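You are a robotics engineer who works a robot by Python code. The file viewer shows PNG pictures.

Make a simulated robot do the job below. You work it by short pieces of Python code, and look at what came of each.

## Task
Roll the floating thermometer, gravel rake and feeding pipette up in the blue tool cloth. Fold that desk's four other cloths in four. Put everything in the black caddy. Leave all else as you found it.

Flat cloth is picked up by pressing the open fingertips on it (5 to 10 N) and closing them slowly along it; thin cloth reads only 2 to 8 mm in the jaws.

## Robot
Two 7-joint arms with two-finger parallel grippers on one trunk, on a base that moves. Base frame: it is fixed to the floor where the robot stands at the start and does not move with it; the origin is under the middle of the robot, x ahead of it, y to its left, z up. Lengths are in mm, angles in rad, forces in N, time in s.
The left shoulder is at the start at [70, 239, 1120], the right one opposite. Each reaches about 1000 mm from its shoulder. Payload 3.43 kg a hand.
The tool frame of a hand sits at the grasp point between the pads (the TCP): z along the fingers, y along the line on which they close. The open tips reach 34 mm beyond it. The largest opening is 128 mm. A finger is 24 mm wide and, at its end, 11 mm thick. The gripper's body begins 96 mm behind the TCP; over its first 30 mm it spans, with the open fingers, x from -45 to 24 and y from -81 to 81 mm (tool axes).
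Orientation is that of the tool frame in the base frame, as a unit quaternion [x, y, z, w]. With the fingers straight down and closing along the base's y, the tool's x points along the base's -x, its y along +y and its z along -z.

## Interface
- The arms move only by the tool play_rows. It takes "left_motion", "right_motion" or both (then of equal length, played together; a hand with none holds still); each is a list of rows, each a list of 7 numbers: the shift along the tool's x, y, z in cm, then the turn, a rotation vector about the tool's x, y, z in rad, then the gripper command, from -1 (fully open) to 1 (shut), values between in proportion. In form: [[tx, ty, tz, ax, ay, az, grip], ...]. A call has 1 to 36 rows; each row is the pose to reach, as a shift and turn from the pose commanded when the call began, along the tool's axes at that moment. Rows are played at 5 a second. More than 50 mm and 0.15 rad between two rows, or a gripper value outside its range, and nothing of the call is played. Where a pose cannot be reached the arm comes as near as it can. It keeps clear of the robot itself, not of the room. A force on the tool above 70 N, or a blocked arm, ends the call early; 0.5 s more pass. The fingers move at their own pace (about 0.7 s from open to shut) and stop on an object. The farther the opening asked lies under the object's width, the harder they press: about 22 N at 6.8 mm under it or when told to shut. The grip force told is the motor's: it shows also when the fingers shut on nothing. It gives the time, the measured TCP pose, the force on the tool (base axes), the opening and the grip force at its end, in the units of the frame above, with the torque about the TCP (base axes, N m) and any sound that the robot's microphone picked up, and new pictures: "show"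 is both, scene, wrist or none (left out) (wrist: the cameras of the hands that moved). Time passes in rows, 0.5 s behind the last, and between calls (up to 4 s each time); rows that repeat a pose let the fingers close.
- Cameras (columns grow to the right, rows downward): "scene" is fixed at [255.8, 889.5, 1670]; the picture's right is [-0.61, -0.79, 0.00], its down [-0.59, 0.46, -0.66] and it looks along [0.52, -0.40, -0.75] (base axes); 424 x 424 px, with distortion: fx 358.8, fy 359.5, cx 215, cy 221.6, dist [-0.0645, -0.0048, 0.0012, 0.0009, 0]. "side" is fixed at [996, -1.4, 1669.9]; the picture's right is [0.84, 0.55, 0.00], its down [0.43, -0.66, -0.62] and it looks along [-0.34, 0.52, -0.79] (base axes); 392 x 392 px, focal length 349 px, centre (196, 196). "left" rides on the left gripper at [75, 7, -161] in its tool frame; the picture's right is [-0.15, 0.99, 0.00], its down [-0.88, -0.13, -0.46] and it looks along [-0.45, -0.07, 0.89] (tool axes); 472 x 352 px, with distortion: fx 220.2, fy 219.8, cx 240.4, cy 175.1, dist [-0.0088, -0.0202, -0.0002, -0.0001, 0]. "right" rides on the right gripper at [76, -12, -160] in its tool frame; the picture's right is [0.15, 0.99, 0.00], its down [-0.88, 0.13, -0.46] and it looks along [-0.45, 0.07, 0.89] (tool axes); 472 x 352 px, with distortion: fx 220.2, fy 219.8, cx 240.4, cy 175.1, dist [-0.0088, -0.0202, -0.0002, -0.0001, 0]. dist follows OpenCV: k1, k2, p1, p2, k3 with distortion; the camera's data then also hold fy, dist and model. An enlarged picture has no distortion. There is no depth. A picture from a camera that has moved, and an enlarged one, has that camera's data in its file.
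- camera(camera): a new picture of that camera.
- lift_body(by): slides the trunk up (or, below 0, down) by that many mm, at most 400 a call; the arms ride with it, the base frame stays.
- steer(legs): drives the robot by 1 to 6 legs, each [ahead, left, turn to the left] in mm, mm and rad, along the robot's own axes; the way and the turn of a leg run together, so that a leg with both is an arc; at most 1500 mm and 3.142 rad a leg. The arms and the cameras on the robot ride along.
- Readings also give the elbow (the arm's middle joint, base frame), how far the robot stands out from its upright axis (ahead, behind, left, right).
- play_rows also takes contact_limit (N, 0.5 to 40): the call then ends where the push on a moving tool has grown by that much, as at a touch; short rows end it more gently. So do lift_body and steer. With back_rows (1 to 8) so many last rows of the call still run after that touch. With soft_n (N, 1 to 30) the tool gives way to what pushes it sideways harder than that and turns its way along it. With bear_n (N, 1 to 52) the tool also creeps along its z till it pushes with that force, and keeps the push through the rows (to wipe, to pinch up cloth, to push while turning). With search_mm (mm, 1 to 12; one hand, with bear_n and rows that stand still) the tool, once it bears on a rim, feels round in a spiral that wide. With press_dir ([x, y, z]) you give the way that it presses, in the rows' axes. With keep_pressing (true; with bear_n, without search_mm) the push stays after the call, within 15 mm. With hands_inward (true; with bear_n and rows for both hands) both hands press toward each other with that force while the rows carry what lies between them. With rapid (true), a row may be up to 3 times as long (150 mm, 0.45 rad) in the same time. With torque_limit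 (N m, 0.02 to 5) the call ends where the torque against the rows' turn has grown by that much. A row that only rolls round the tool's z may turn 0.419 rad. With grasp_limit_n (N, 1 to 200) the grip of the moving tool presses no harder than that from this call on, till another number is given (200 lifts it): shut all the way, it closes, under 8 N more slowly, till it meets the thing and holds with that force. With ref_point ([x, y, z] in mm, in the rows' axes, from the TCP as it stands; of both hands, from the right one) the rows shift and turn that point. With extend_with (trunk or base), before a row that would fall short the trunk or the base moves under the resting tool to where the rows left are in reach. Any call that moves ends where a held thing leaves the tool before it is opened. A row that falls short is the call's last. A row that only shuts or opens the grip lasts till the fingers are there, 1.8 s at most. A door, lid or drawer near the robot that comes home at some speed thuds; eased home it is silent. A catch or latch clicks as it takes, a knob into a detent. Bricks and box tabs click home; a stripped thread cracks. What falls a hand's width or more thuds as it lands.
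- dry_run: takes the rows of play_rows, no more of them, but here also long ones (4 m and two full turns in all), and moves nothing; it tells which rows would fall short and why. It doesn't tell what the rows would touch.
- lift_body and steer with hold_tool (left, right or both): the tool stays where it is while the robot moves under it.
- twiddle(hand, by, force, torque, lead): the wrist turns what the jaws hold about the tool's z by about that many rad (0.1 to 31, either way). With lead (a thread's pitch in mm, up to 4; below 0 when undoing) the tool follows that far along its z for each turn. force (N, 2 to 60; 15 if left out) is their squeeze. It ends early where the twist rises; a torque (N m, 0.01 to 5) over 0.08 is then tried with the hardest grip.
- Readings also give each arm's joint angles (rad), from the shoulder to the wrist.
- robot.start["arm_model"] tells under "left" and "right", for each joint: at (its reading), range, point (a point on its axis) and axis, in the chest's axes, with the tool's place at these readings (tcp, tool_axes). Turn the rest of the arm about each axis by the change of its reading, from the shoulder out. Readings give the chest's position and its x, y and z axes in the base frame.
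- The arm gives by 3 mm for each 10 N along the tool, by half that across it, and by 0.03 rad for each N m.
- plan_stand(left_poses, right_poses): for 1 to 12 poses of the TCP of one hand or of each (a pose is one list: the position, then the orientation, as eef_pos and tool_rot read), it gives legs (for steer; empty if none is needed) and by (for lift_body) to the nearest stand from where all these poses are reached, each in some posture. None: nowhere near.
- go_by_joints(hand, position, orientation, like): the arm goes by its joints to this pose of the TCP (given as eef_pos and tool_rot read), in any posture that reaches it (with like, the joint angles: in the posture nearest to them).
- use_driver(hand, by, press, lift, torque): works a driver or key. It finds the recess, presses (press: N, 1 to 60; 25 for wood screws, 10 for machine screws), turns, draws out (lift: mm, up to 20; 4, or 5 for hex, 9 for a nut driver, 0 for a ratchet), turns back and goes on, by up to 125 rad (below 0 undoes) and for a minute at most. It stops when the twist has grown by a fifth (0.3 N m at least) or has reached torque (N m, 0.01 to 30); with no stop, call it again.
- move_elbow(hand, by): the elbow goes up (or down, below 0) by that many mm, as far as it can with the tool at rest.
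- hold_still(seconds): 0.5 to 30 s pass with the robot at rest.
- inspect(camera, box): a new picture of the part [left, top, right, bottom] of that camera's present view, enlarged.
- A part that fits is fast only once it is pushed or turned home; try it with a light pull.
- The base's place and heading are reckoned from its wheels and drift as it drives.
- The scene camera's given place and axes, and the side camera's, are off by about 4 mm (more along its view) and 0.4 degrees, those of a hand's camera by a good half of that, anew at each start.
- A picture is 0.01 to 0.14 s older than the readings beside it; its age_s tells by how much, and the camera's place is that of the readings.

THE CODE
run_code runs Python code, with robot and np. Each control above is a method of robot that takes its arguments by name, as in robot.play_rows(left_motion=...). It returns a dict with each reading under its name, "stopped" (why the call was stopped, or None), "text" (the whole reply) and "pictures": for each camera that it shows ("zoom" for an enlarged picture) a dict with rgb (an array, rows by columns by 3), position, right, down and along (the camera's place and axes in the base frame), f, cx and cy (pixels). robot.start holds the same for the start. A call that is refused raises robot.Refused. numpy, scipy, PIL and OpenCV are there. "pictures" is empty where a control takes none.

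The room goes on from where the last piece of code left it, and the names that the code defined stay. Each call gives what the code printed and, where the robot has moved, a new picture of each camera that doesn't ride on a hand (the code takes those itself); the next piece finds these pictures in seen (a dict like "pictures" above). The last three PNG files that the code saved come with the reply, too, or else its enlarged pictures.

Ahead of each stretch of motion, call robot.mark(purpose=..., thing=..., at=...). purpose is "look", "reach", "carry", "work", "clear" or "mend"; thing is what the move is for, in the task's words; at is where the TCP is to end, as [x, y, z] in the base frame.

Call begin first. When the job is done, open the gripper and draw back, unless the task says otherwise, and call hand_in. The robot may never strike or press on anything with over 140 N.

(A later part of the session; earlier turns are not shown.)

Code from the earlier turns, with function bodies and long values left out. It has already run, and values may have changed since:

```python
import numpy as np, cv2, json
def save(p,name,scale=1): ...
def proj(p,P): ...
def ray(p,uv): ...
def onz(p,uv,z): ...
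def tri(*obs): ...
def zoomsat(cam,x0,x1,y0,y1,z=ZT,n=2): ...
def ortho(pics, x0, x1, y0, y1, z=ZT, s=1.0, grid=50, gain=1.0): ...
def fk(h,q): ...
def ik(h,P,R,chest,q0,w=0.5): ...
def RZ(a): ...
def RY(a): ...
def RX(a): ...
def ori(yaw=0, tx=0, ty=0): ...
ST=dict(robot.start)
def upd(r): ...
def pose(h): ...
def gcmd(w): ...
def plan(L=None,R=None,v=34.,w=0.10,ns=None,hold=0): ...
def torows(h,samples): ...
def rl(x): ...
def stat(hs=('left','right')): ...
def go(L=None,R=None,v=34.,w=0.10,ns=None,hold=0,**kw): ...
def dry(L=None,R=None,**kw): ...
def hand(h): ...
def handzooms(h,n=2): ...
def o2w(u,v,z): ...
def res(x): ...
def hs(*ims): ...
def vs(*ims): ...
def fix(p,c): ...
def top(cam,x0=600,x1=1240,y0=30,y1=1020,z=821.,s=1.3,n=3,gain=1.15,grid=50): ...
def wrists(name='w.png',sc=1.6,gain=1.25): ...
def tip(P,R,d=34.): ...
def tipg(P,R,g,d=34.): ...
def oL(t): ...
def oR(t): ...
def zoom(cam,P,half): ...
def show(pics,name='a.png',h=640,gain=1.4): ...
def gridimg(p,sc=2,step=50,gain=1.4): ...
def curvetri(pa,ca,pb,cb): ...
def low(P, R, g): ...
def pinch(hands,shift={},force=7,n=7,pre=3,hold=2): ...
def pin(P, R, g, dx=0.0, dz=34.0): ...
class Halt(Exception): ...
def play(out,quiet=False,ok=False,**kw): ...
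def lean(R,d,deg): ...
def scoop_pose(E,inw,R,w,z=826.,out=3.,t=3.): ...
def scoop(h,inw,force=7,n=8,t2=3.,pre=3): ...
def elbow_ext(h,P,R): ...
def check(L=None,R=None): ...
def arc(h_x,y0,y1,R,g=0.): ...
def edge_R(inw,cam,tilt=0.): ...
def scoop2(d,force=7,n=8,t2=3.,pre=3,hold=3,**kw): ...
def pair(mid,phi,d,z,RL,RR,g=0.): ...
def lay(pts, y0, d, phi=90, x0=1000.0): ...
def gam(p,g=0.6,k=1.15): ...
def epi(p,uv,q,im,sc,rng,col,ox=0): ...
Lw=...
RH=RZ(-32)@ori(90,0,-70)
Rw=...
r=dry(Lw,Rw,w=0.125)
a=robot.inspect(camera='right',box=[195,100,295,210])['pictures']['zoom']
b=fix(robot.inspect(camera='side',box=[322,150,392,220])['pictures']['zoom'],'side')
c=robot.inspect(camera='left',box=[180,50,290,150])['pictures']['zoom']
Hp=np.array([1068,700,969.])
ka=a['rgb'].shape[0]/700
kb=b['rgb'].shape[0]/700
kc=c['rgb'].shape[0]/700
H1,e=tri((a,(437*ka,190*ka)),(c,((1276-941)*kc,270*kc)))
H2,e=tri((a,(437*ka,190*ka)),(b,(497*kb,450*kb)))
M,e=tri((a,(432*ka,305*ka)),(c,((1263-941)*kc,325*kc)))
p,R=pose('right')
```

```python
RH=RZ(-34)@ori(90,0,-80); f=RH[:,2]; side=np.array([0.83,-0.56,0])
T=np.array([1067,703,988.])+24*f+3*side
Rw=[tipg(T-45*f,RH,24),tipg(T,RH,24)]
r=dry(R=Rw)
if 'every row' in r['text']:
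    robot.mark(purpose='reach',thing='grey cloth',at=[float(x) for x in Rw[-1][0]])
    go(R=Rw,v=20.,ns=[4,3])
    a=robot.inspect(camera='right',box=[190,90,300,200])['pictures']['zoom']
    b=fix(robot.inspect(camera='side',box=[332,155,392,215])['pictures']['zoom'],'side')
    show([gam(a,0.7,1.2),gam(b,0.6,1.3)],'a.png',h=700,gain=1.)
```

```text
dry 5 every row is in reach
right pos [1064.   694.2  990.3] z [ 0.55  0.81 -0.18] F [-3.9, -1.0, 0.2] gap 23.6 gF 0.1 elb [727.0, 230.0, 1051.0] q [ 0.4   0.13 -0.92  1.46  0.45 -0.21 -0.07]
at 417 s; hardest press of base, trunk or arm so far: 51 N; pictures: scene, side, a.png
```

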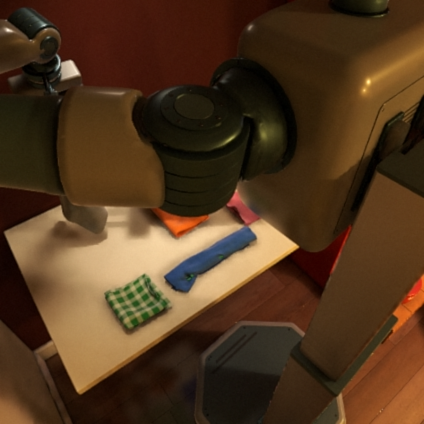

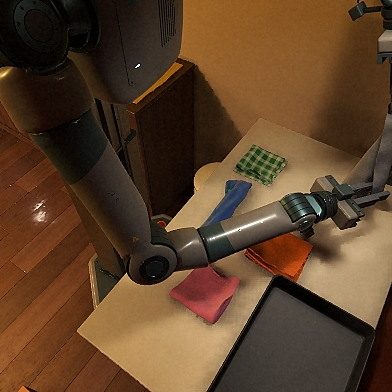

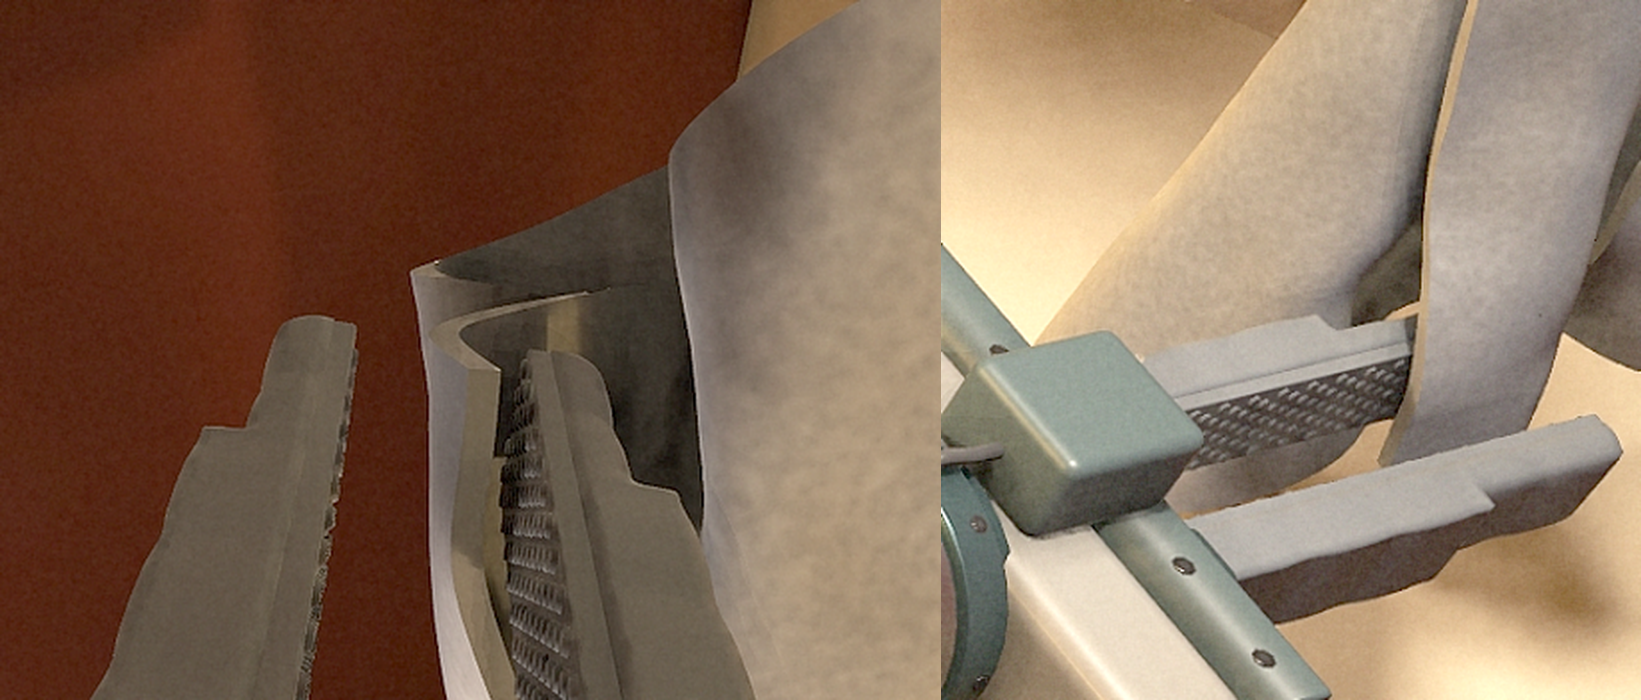

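```python
p,R=pose('right'); go(R=[(p-2*np.array([0.83,-0.56,0]),R,0.)],ns=[3],hold=2)
RLc=ori(0,8,20)
Lw=[tipg((1050,778,1168),ori(-2,-10,7),0.),tipg((1080,808,1135),ori(0,0,15),0.),tipg((1103,827,1112),RLc,0.)]
Rw=[tipg((1092,676,1005),RZ(-22)@ori(90,0,-55),0.),tipg((1100,635,1045),RZ(-10)@ori(90,0,-27),0.),tipg((1105,615,1100),ori(90),0.)]
for l_,r_ in zip(Lw,Rw): print(np.linalg.norm((l_[0]+34*l_[1][:,2])-(r_[0]+34*r_[1][:,2])))
check(Lw,Rw); r=dry(Lw,Rw)
if 'every row' in r['text'] and ST['right_finger_gap']>0.8:
    robot.mark(purpose='work',thing='grey cloth',at=[float(x) for x in Rw[-1][0]])
    go(Lw,Rw,v=28.)
wrists()
```

```text
right pos [1062.8  693.9  989.5] z [ 0.55  0.82 -0.17] F [-3.3, -0.8, -0.3] gap 3.1 gF 19.4 elb [726.0, 230.0, 1050.0] q [ 0.39  0.14 -0.92  1.46  0.45 -0.2  -0.07]
196.81717404738845
196.03316046016297
212.34876971623828
left [1044.  782. 1201.] 510 [ 771. 1056. 1435.]
left [1080.  817. 1168.] 601 [ 786. 1043. 1417.]
left [1108.  839. 1144.] 674 [ 817. 1010. 1401.]
right [1082.  650. 1025.] 588 [ 904.  156. 1223.]
right [1097.  620. 1075.] 619 [ 954.  202. 1321.]
right [1105.  615. 1134.] 677 [ 964.  308. 1387.]
dry 17 every row is in reach
left pos [1107.9  838.  1144.5] z [-0.14 -0.33 -0.93] F [-2.7, 1.0, -0.6] gap 4.0 gF 21.7 elb [813.0, 1015.0, 1414.0] q [ 1.51  0.74 -1.66  1.22  1.94 -1.44  0.33]
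right pos [1105.4  615.  1134.4] z [-0. -0. -1.] F [0.2, 0.8, -2.0] gap 3.1 gF 18.9 elb [957.0, 306.0, 1351.0] q [ 1.35  0.02 -1.37  1.2   1.29 -1.66 -0.34]
at 426 s; hardest press of base, trunk or arm so far: 51 N; pictures: scene, side, w.png
```

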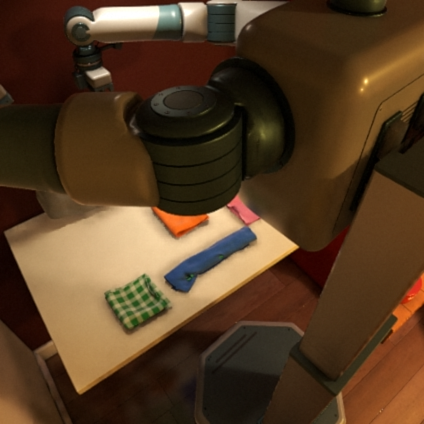

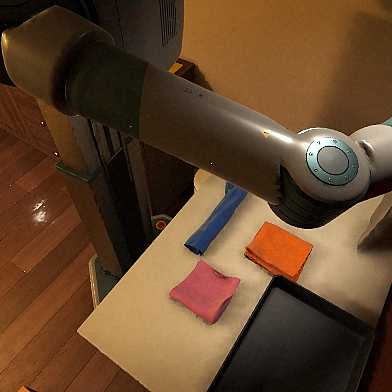

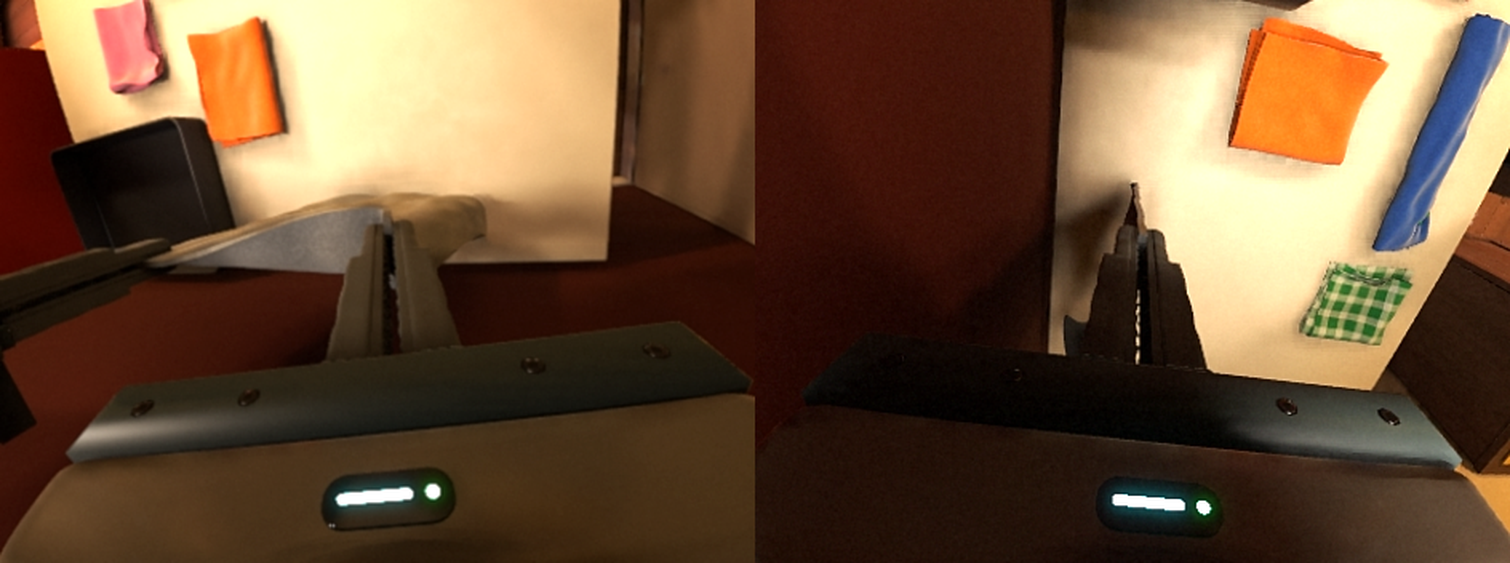

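```python
a=robot.inspect(camera='left',box=[80,70,340,230])['pictures']['zoom']
b=robot.inspect(camera='right',box=[170,100,290,240])['pictures']['zoom']
d=fix(robot.inspect(camera='scene',box=[25,165,125,245])['pictures']['zoom'],'scene')
e_=fix(robot.inspect(camera='side',box=[322,195,392,265])['pictures']['zoom'],'side')
show([gam(a,0.55,1.2),gam(b,0.5,1.4)],'a.png',h=650,gain=1.)
show([gam(d,0.6,1.3),gam(e_,0.6,1.3)],'b.png',h=650,gain=1.)
```

```text
at 430 s; hardest press of base, trunk or arm so far: 51 N; pictures: a.png, b.png
```

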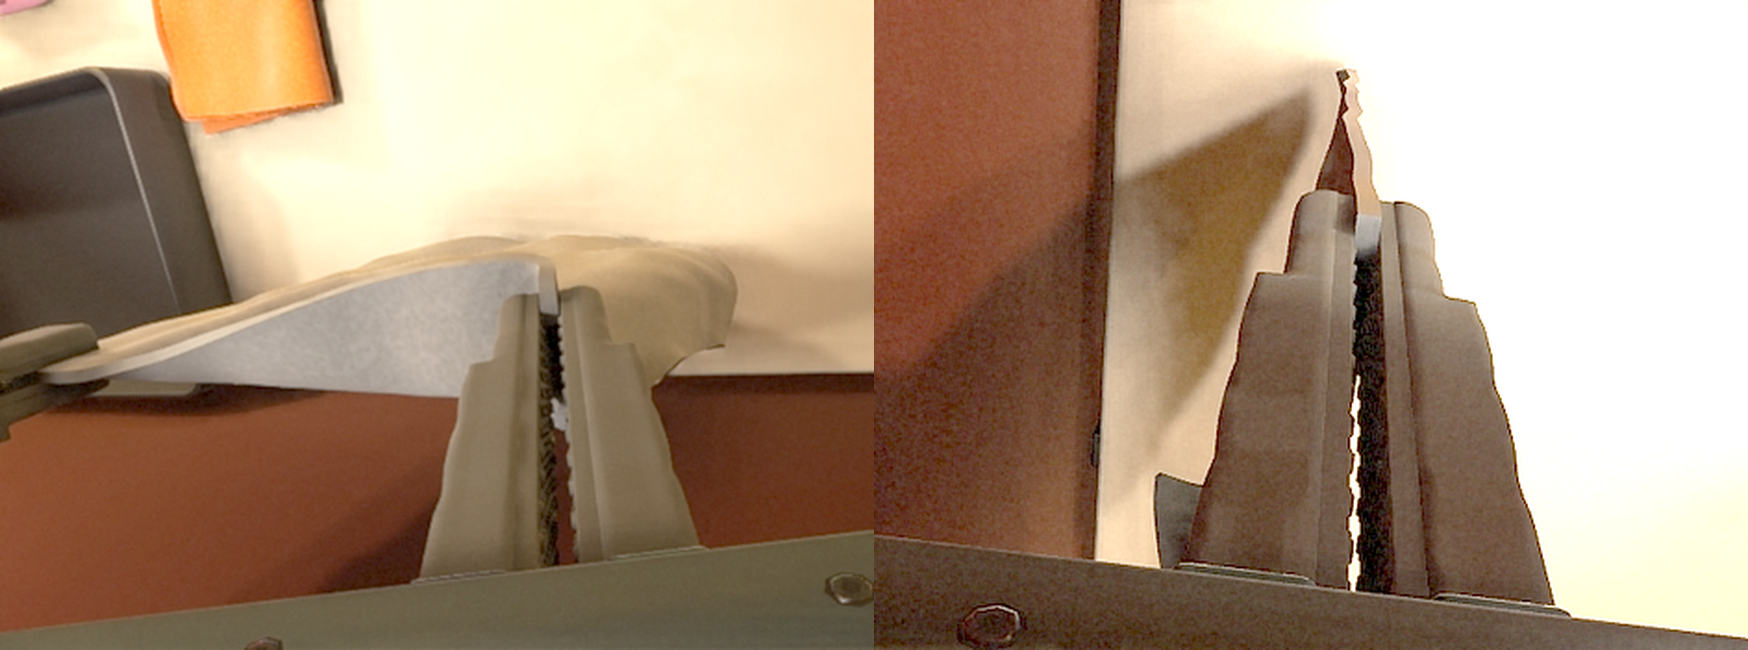

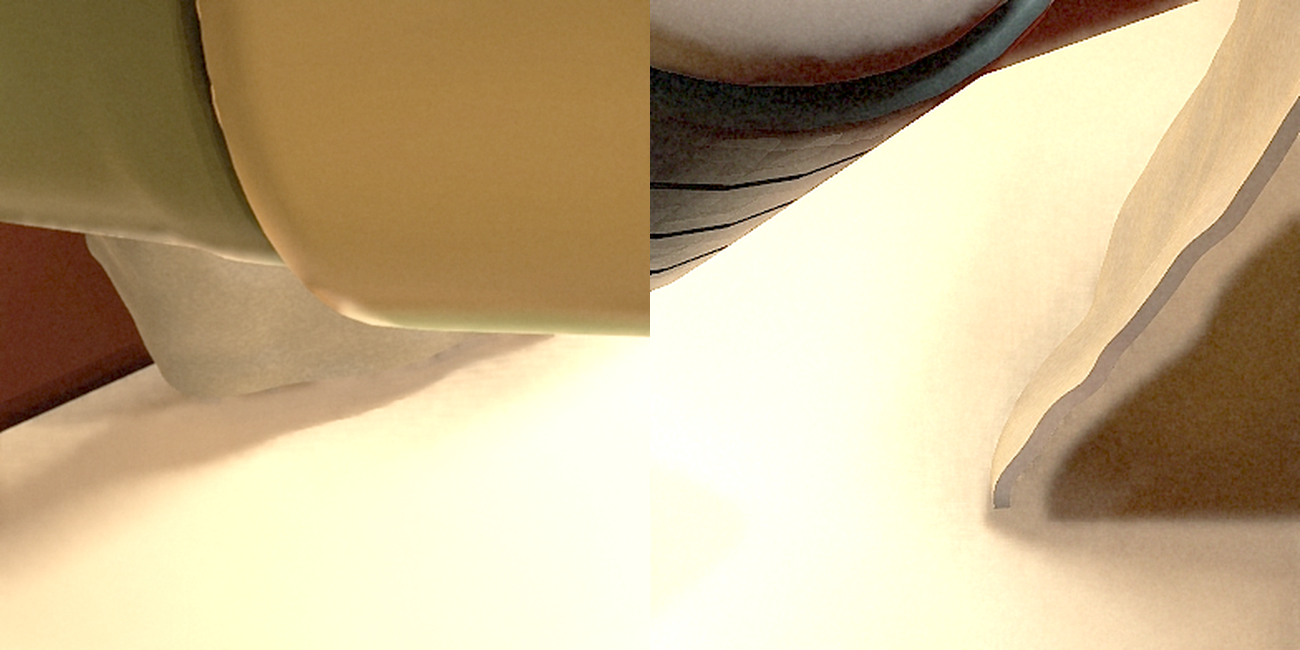

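```python
PR=[(1088,1080,-3),(1035,1034,-8),(968,974,-15),(905,910,-24),(866,862,-31),(850,838,-35)]
PL=[(1086,1090,8),(1031,1043,8),(963,981,8),(899,914,8),(859,862,5),(843,833,2)]
Rw=[tipg((x,613,z),ori(90,t),0.) for x,z,t in PR]
Lw=[tipg((x,829,z),ori(0,t,22),0.) for x,z,t in PL]
check(Lw,Rw); r=dry(Lw,Rw)
if 'every row' in r['text']:
    robot.mark(purpose='work',thing='grey cloth',at=[float(x) for x in Rw[-1][0]])
    go(Lw,Rw,v=26.)
    wrists()
    top('side',780,1180,540,930,z=823.,s=2.,n=2,gain=1.3,grid=25).save('t.png')
```

```text
left [1091.  842. 1121.] 662 [ 804. 1026. 1389.]
left [1036.  842. 1074.] 620 [ 765. 1056. 1370.]
left [ 968.  842. 1012.] 578 [ 722. 1081. 1346.]
left [904. 842. 945.] 554 [ 687. 1093. 1321.]
left [862. 842. 893.] 542 [ 660. 1099. 1302.]
left [844. 842. 865.] 539 [ 647. 1100. 1291.]
right [1086.  613. 1114.] 650 [ 966.  293. 1368.]
right [1030.  613. 1068.] 599 [ 955.  278. 1314.]
right [ 959.  613. 1007.] 549 [ 916.  275. 1224.]
right [891. 613. 941.] 526 [ 830.  279. 1118.]
right [848. 613. 891.] 535 [ 745.  277. 1059.]
right [830. 613. 866.] 548 [ 703.  275. 1039.]
dry 13 every row is in reach
left pos [843.6 842.2 864.8] z [-0.04 -0.38 -0.93] F [-2.6, 1.2, -0.8] gap 4.0 gF 22.0 elb [659.0, 1100.0, 1307.0] q [ 1.01  1.07 -1.86  1.78  1.5  -0.68  0.52]
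right pos [830.1 613.  866.7] z [ 0.57  0.01 -0.82] F [-0.8, 0.9, -2.3] gap 3.1 gF 19.0 elb [847.0, 320.0, 1145.0] q [ 0.85 -0.04 -2.02  1.75  0.26 -1.72  0.57]
at 434 s; hardest press of base, trunk or arm so far: 51 N; pictures: scene, side, w.png, t.png
```

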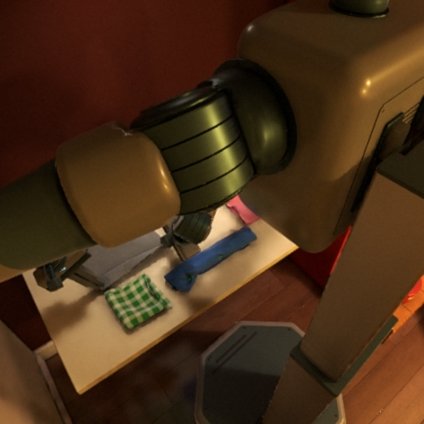

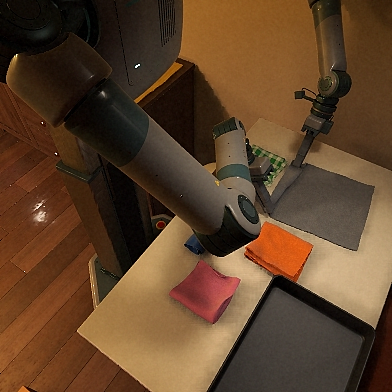

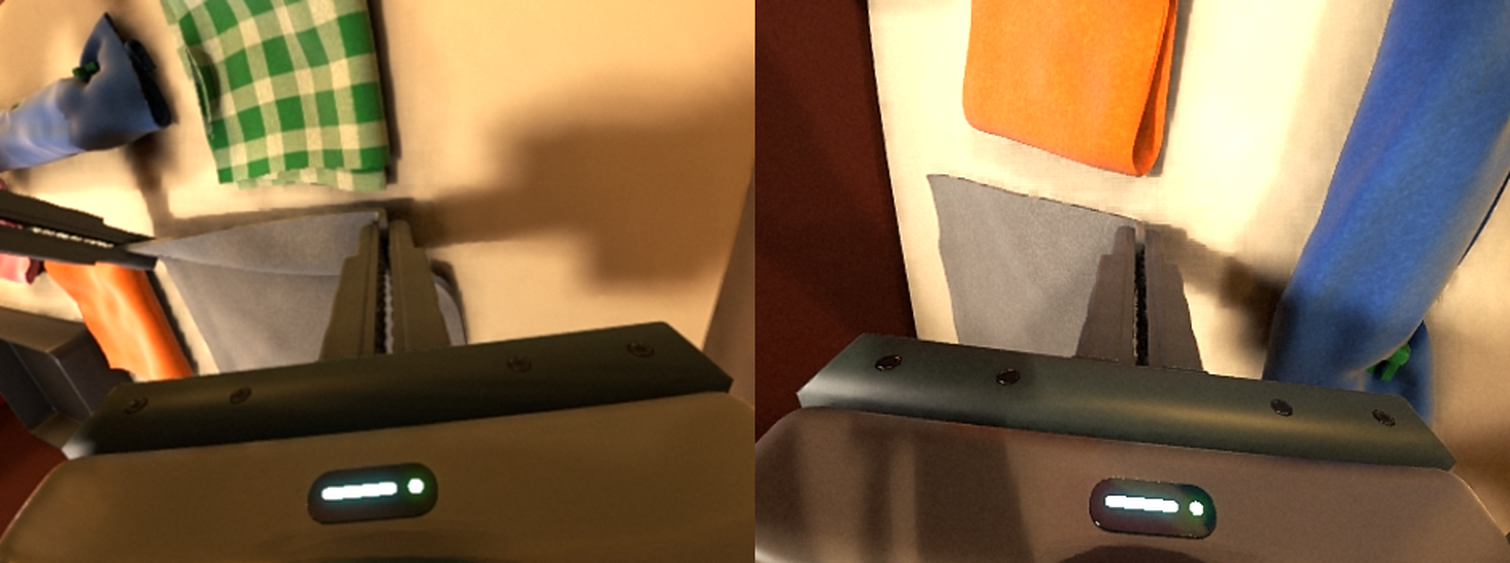

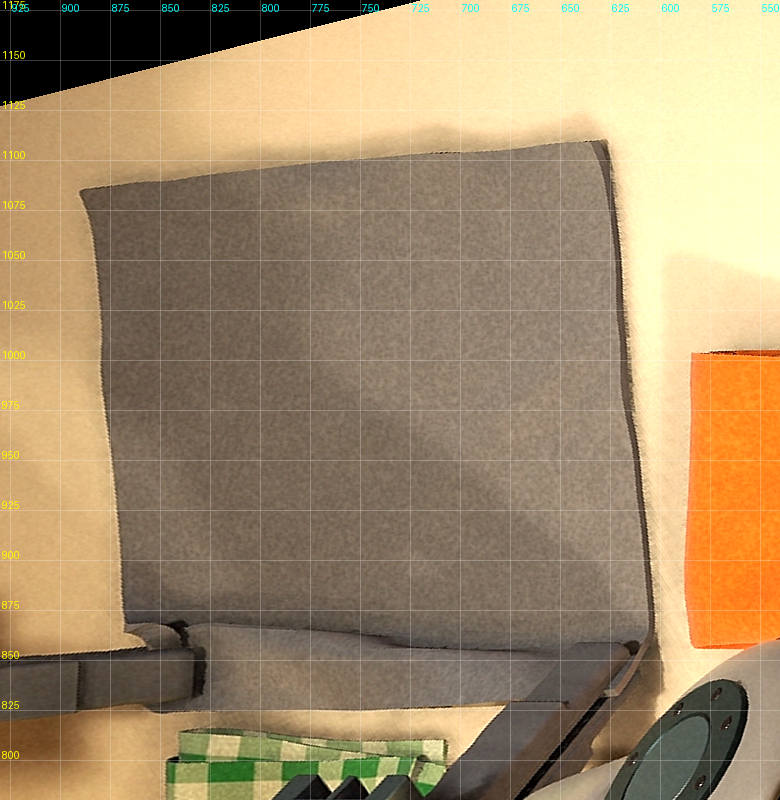

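```python
a=robot.inspect(camera='left',box=[150,100,330,240])['pictures']['zoom']
b=zoom('side',(855,820,830),22); d=zoom('scene',(855,820,830),26)
show([gam(a,0.6,1.3)],'a.png',h=700,gain=1.)
show([gam(b,0.6,1.3),gam(d,0.55,1.3)],'b.png',h=700,gain=1.)
```

```text
at 434 s; hardest press of base, trunk or arm so far: 51 N; pictures: a.png, b.png
```

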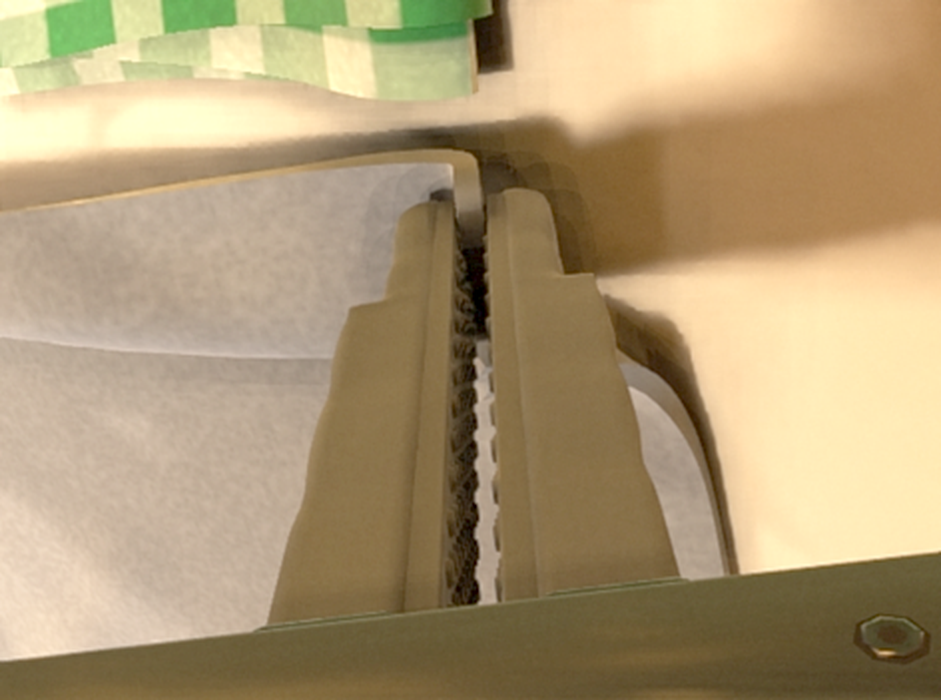

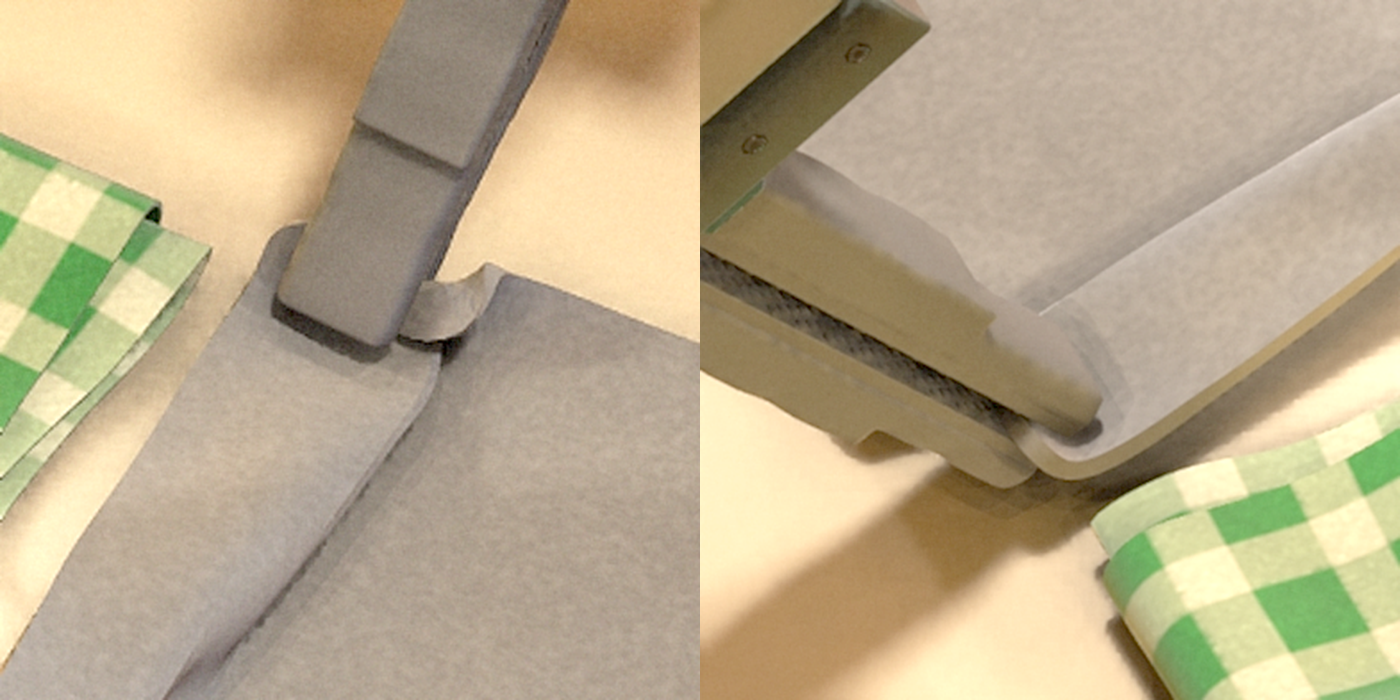

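```python
Lw=[tipg((816,833,839),ori(0,0,17),0.)]; Rw=[tipg((845,614,838),ori(90,-35),0.)]
check(Lw,Rw)
robot.mark(purpose='work',thing='grey cloth',at=[float(x) for x in Lw[-1][0]])
go(Lw,Rw,v=9.)
a=robot.inspect(camera='left',box=[150,100,330,240])['pictures']['zoom']
b=zoom('side',(845,820,830),22)
show([gam(a,0.6,1.3),gam(b,0.6,1.3)],'a.png',h=600,gain=1.)
top('side',780,1180,540,930,z=823.,s=2.,n=2,gain=1.3,grid=25).save('t.png')
```

```text
left [816. 843. 872.] 502 [ 629. 1109. 1299.]
right [825. 614. 866.] 548 [ 698.  277. 1039.]
left pos [816.4 842.8 871. ] z [-0.   -0.29 -0.96] F [-1.4, 0.6, -0.6] gap 4.0 gF 21.9 elb [643.0, 1108.0, 1313.0] q [ 1.    1.12 -1.87  1.92  1.21 -0.71  0.79]
right pos [824.7 614.2 865.8] z [ 0.58 -0.   -0.82] F [-0.6, 1.5, -1.8] gap 3.1 gF 19.2 elb [843.0, 325.0, 1143.0] q [ 0.84 -0.05 -2.03  1.75  0.25 -1.74  0.57]
at 435 s; hardest press of base, trunk or arm so far: 51 N; pictures: scene, side, a.png, t.png
```

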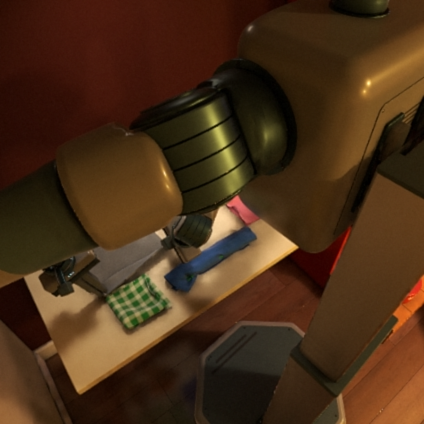

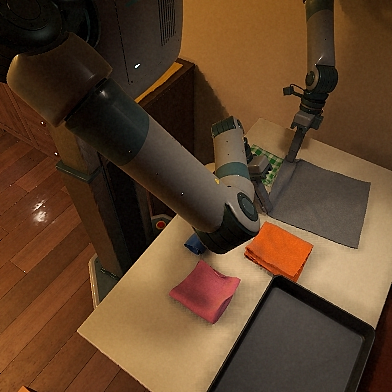

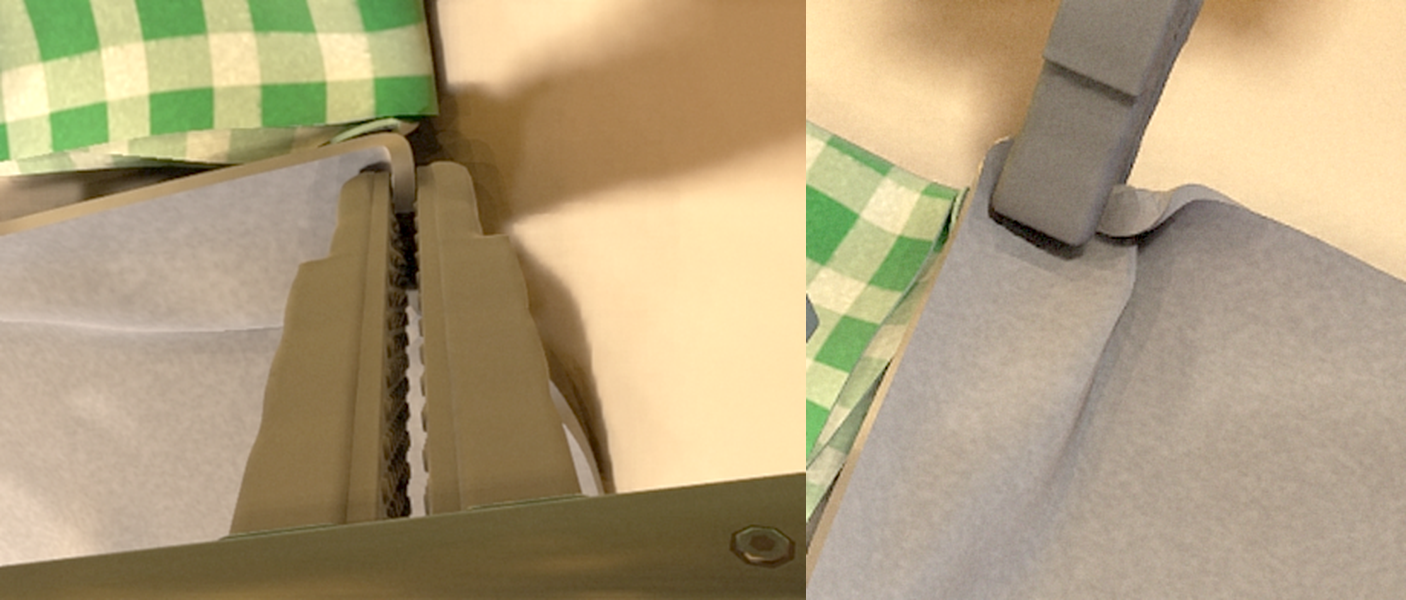

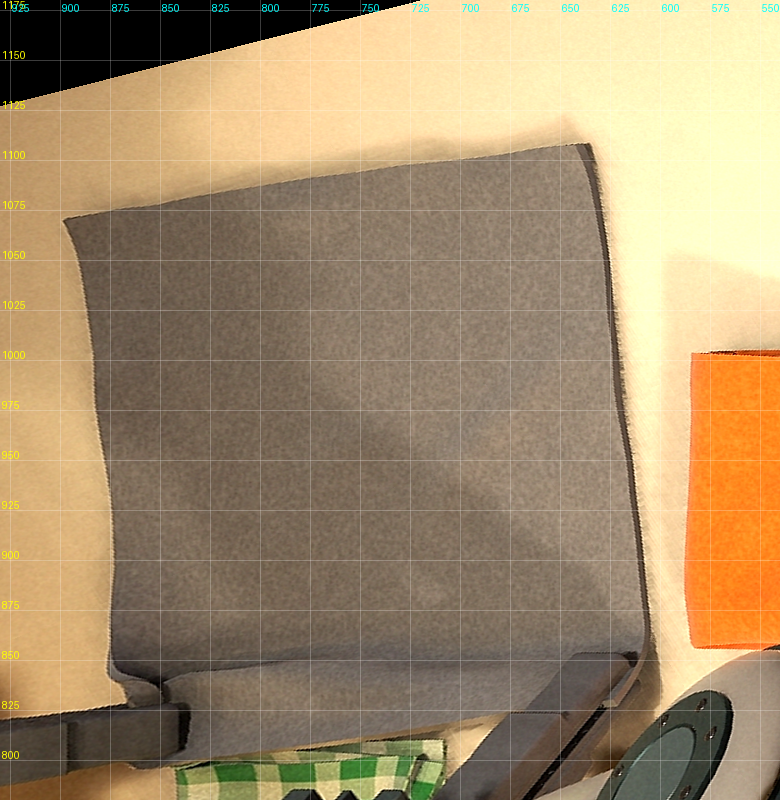

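```python
Lw=[tipg((817,834,838),ori(0,0,16),18),tipg((819,848,835),ori(0,0,8),18),tipg((821,864,832),ori(0,0,1),18),tipg((824,877,832),ori(0,0,-3),18),tipg((835,878,865),ori(0,0,-4),24),tipg((900,868,915),ori(5,0,-3),34)]
Rw=[tipg((844,614,838),ori(90,-35),15),tipg((832,614,844),ori(90,-33),15),tipg((818,614,856),ori(90,-28),16),tipg((816,616,880),ori(90,-20),20),tipg((840,622,905),ori(90,-10),26),tipg((915,635,920),ori(93,-3),34)]
check(Lw,Rw)
mx=max(elbow_ext('left',w_[0],w_[1])[1][1] for w_ in Lw)
if mx<=1109:
    robot.mark(purpose='clear',thing='grey cloth',at=[float(x) for x in Lw[-1][0]])
    go(Lw,Rw,v=24.,ns=[3,2,2,2,2,4],ok=True)
    wrists()
    top('side',780,1180,540,930,z=823.,s=2.,n=2,gain=1.3,grid=25).save('t.png')
```

```text
left [817. 843. 871.] 501 [ 631. 1108. 1297.]
left [819. 853. 869.] 491 [ 640. 1102. 1291.]
left [821. 865. 866.] 487 [ 648. 1096. 1283.]
left [824. 875. 866.] 488 [ 652. 1093. 1280.]
left [835. 876. 899.] 472 [ 657. 1097. 1296.]
left [900. 866. 949.] 491 [ 693. 1087. 1315.]
right [824. 614. 866.] 548 [ 697.  277. 1038.]
right [813. 614. 873.] 539 [ 697.  278. 1039.]
right [802. 614. 886.] 525 [ 713.  280. 1045.]
right [804. 616. 912.] 512 [ 761.  286. 1071.]
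right [834. 622. 938.] 525 [ 835.  289. 1127.]
right [913. 635. 954.] 585 [ 892.  297. 1195.]
left pos [899.8 866.2 949.3] z [-0.    0.06 -1.  ] F [-3.0, 1.8, 0.2] gap 34.1 gF 0.0 elb [706.0, 1086.0, 1339.0] q [ 1.21  1.   -1.83  1.96  1.11 -1.19  1.09]
right pos [914.1 634.9 954.1] z [ 0.05 -0.   -1.  ] F [-0.7, 0.8, -1.1] gap 33.8 gF 0.0 elb [906.0, 295.0, 1216.0] q [ 1.03  0.04 -1.6   1.61  0.97 -1.56  0.06]
at 438 s; hardest press of base, trunk or arm so far: 51 N; pictures: scene, side, w.png, t.png
```

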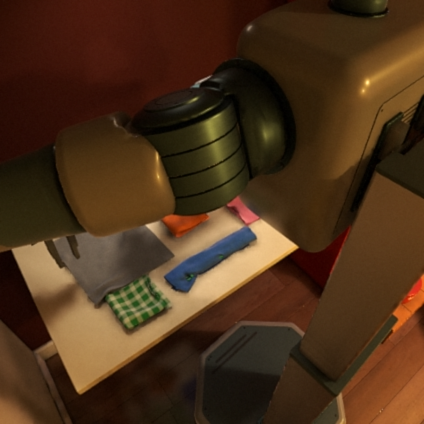

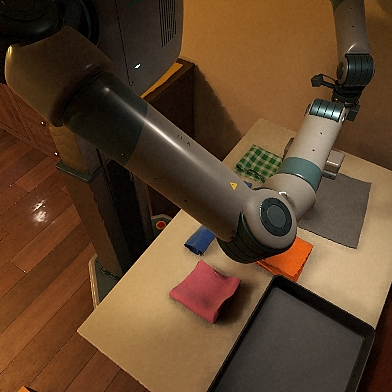

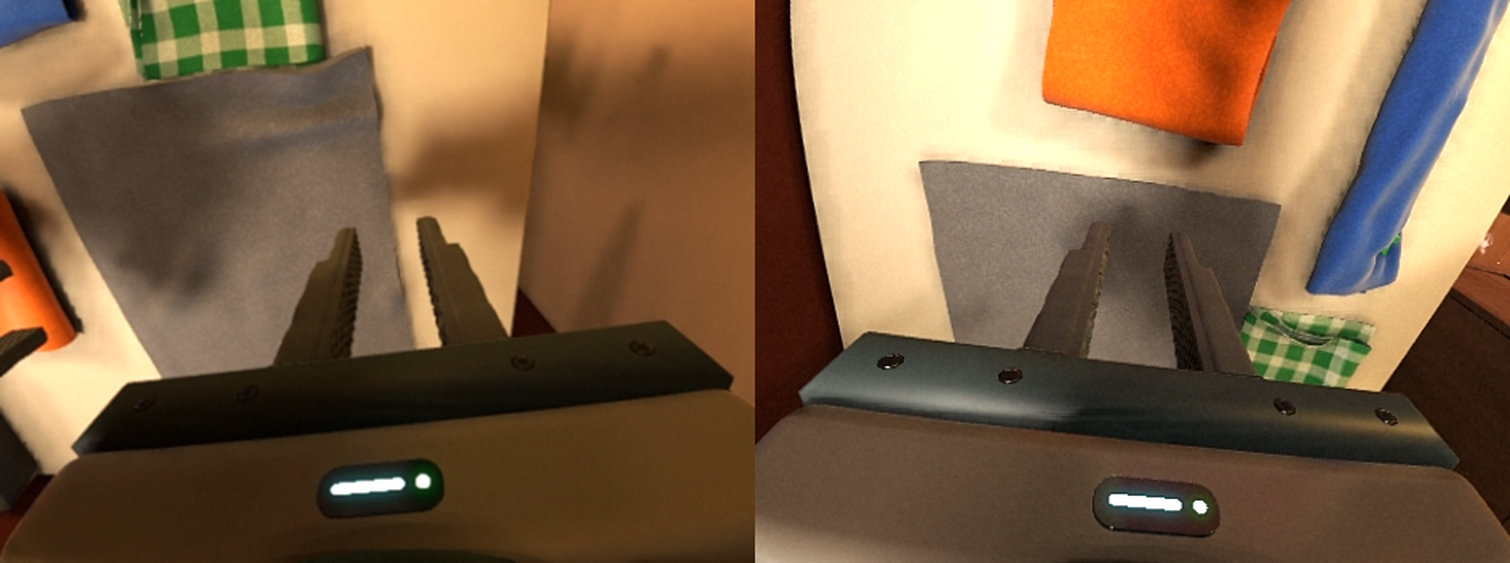

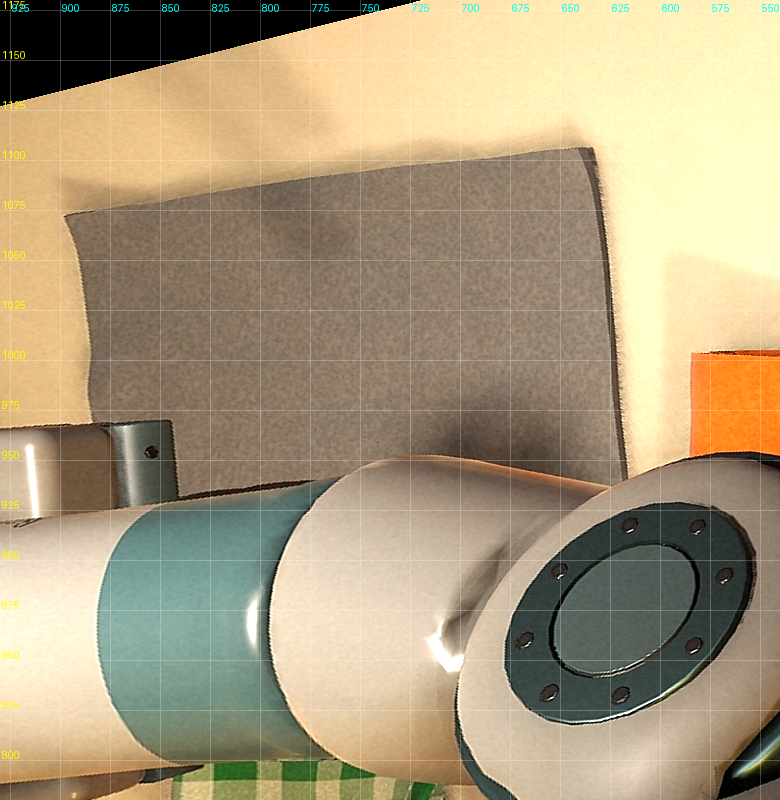

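```python
zl=handzooms('left'); zr=handzooms('right')
hs(ortho(zl,770,1130,570,930,823.,2.2,gain=1.5,grid=25),ortho(zr,770,1130,570,930,823.,2.2,gain=1.3,grid=25)).save('t.png')
```

```text
at 438 s; hardest press of base, trunk or arm so far: 51 N; pictures: t.png
```

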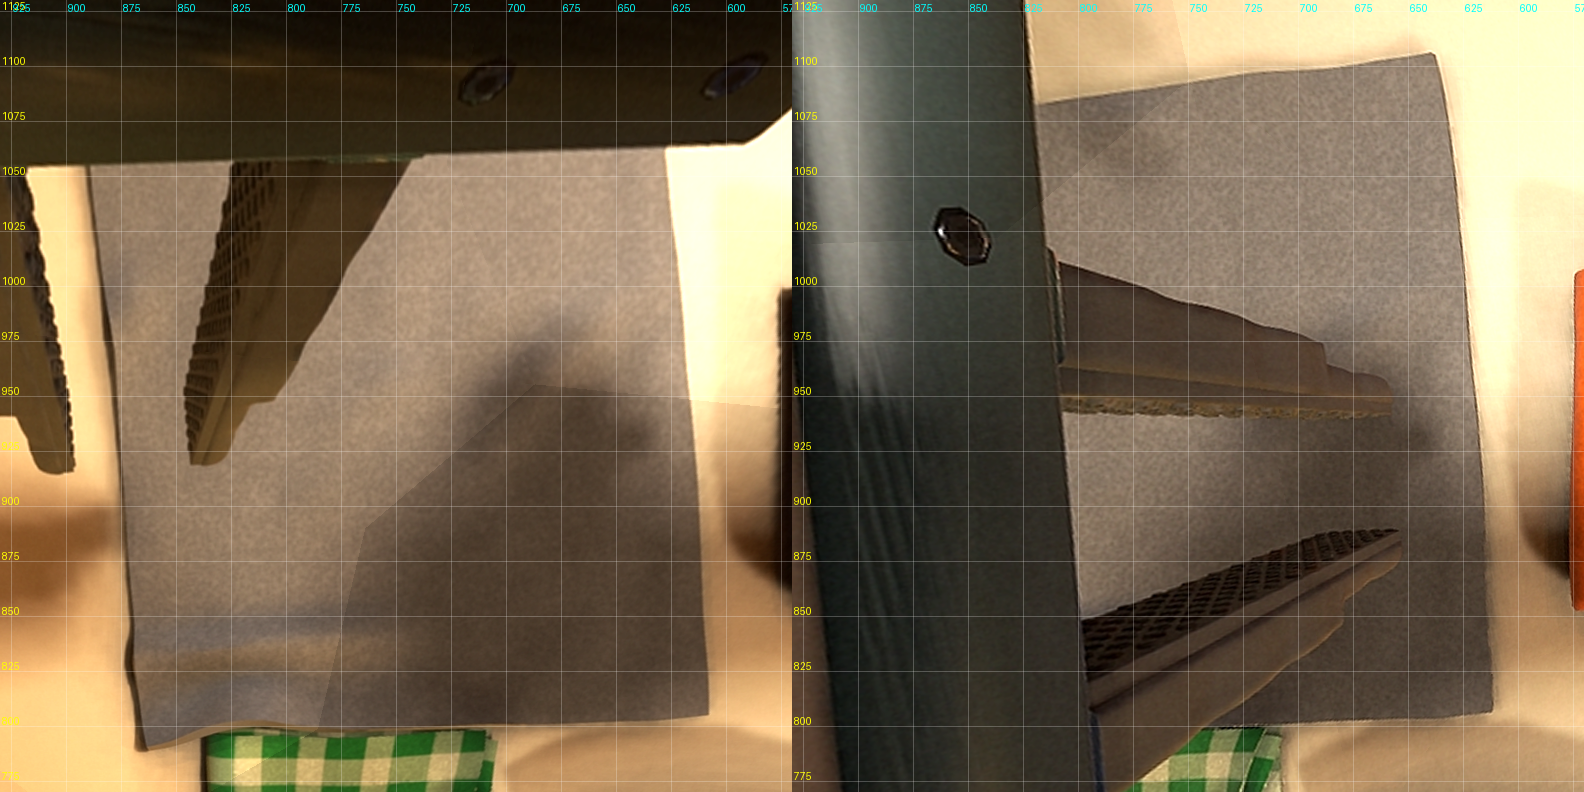

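```python
gl=tipg((931.5,861,826),ori(-84),46); gr=tipg((954.5,637,826),ori(96),46)
Lw=[(gl[0]+[-3,0,30],ori(-78),46),gl]; Rw=[(gr[0]+[-3,0,30],ori(96),46),gr]
check(Lw,Rw); r=dry(Lw,Rw,w=0.125)
if 'every row' in r['text']:
    robot.mark(purpose='reach',thing='grey cloth',at=[float(x) for x in gl[0]])
    go(Lw,Rw,w=0.125,quiet=True)
    pinch(['left','right'],force=9,n=10,hold=3)
    a=robot.inspect(camera='left',box=[160,70,320,210])['pictures']['zoom']
    b=robot.inspect(camera='right',box=[160,70,320,210])['pictures']['zoom']
    show([gam(a,0.6,1.2),gam(b,0.6,1.2)],'a.png',h=600,gain=1.)
```

```text
left [928. 861. 890.] 547 [ 711. 1065. 1285.]
left [932. 861. 860.] 567 [ 714. 1055. 1268.]
right [952. 637. 890.] 646 [ 881.  311. 1180.]
right [954. 637. 860.] 663 [ 869.  318. 1167.]
dry 15 every row is in reach
left pos [931.9 860.2 857.5] z [ 0.   -0.01 -1.  ] F [-0.9, 0.5, 8.2] gap 6.2 gF 9.5 elb [753.0, 1047.0, 1315.0] q [ 1.2   0.84 -2.02  1.67  1.18 -0.9  -0.53]
right pos [953.7 637.3 857.5] z [-0.    0.01 -1.  ] F [-1.2, 1.2, 9.2] gap 4.7 gF 21.9 elb [881.0, 316.0, 1185.0] q [ 0.94 -0.02 -1.62  1.25  0.97 -1.35 -0.24]
at 452 s; hardest press of base, trunk or arm so far: 51 N; pictures: scene, side, a.png
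```

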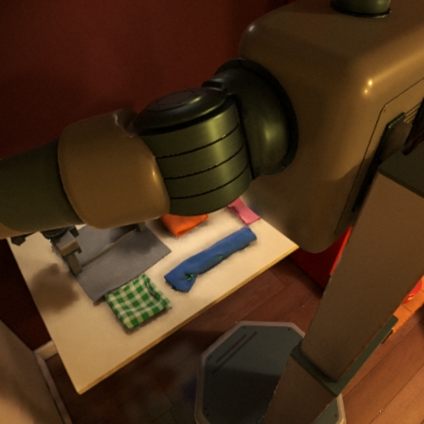

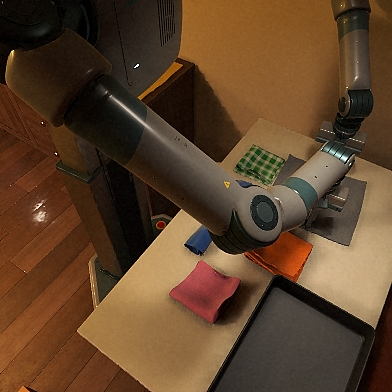

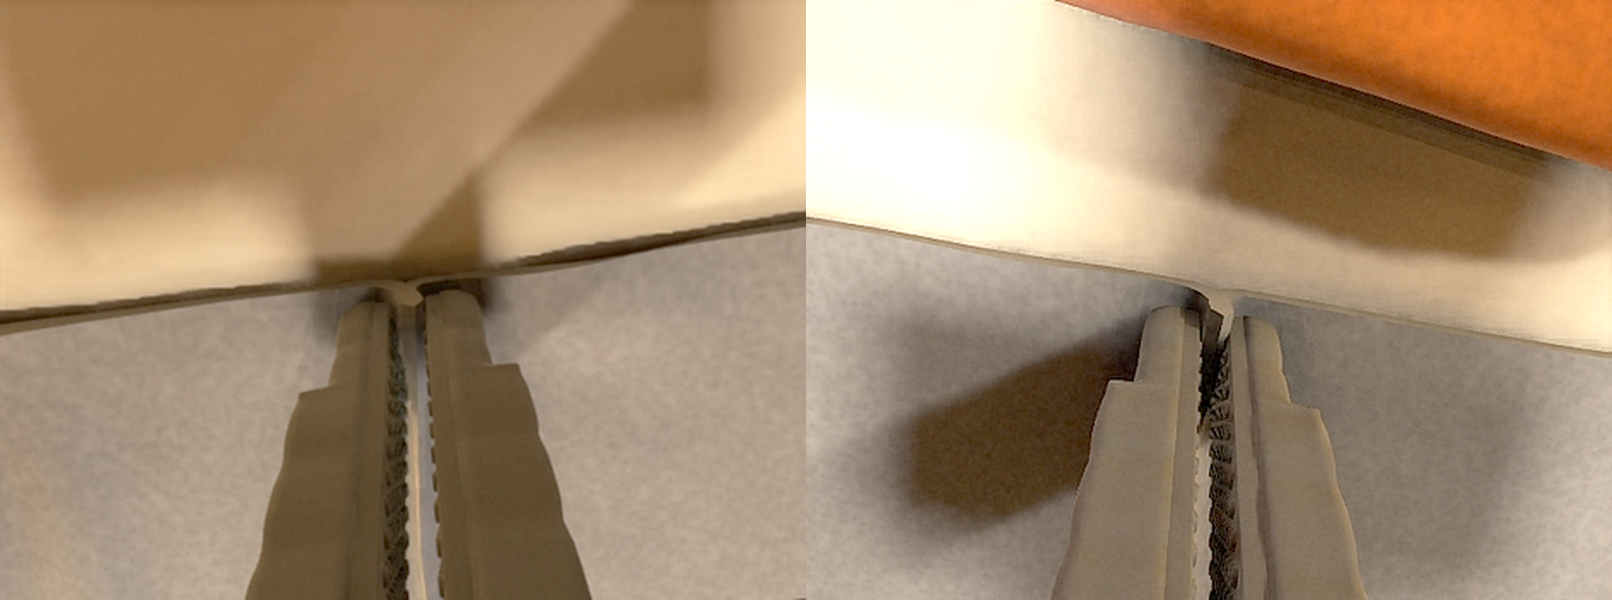

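```python
K=[pair((946,748),95.5,225,868,ori(-84.5),ori(95.5)),pair((965,745),94,225,935,ori(-86),ori(94)),pair((1010,738),90,225,972,ori(-90),ori(90))]
Lw=[k[0] for k in K]; Rw=[k[1] for k in K]
check(Lw,Rw)
robot.mark(purpose='work',thing='grey cloth',at=[float(x) for x in Lw[-1][0]])
go(Lw,Rw,v=22.)
a=robot.inspect(camera='left',box=[160,70,320,210])['pictures']['zoom']
b=robot.inspect(camera='right',box=[160,70,320,210])['pictures']['zoom']
d=zoom('scene',(1000,790,870),40)
show([gam(a,0.6,1.2),gam(b,0.6,1.2),gam(d,0.6,1.2)],'a.png',h=500,gain=1.)
```

```text
left [935. 860. 902.] 547 [ 713. 1064. 1291.]
left [957. 857. 969.] 532 [ 723. 1070. 1324.]
left [1010.  850. 1006.] 562 [ 756. 1052. 1339.]
right [957. 636. 902.] 645 [ 885.  309. 1189.]
right [973. 633. 969.] 626 [ 916.  301. 1236.]
right [1010.  626. 1006.] 635 [ 934.  297. 1274.]
left pos [1009.1  851.3 1002.5] z [-0.  0. -1.] F [0.1, 0.5, -0.7] gap 4.7 gF 22.3 elb [775.0, 1048.0, 1388.9] q [ 1.45  0.84 -1.94  1.71  1.41 -1.14 -0.74]
right pos [1010.4  626.1 1001.7] z [-0.   -0.01 -1.  ] F [-0.6, 0.6, -1.2] gap 4.3 gF 21.4 elb [928.0, 296.0, 1258.0] q [ 1.13  0.04 -1.48  1.4   1.12 -1.57 -0.14]
at 456 s; hardest press of base, trunk or arm so far: 51 N; pictures: scene, side, a.png
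```

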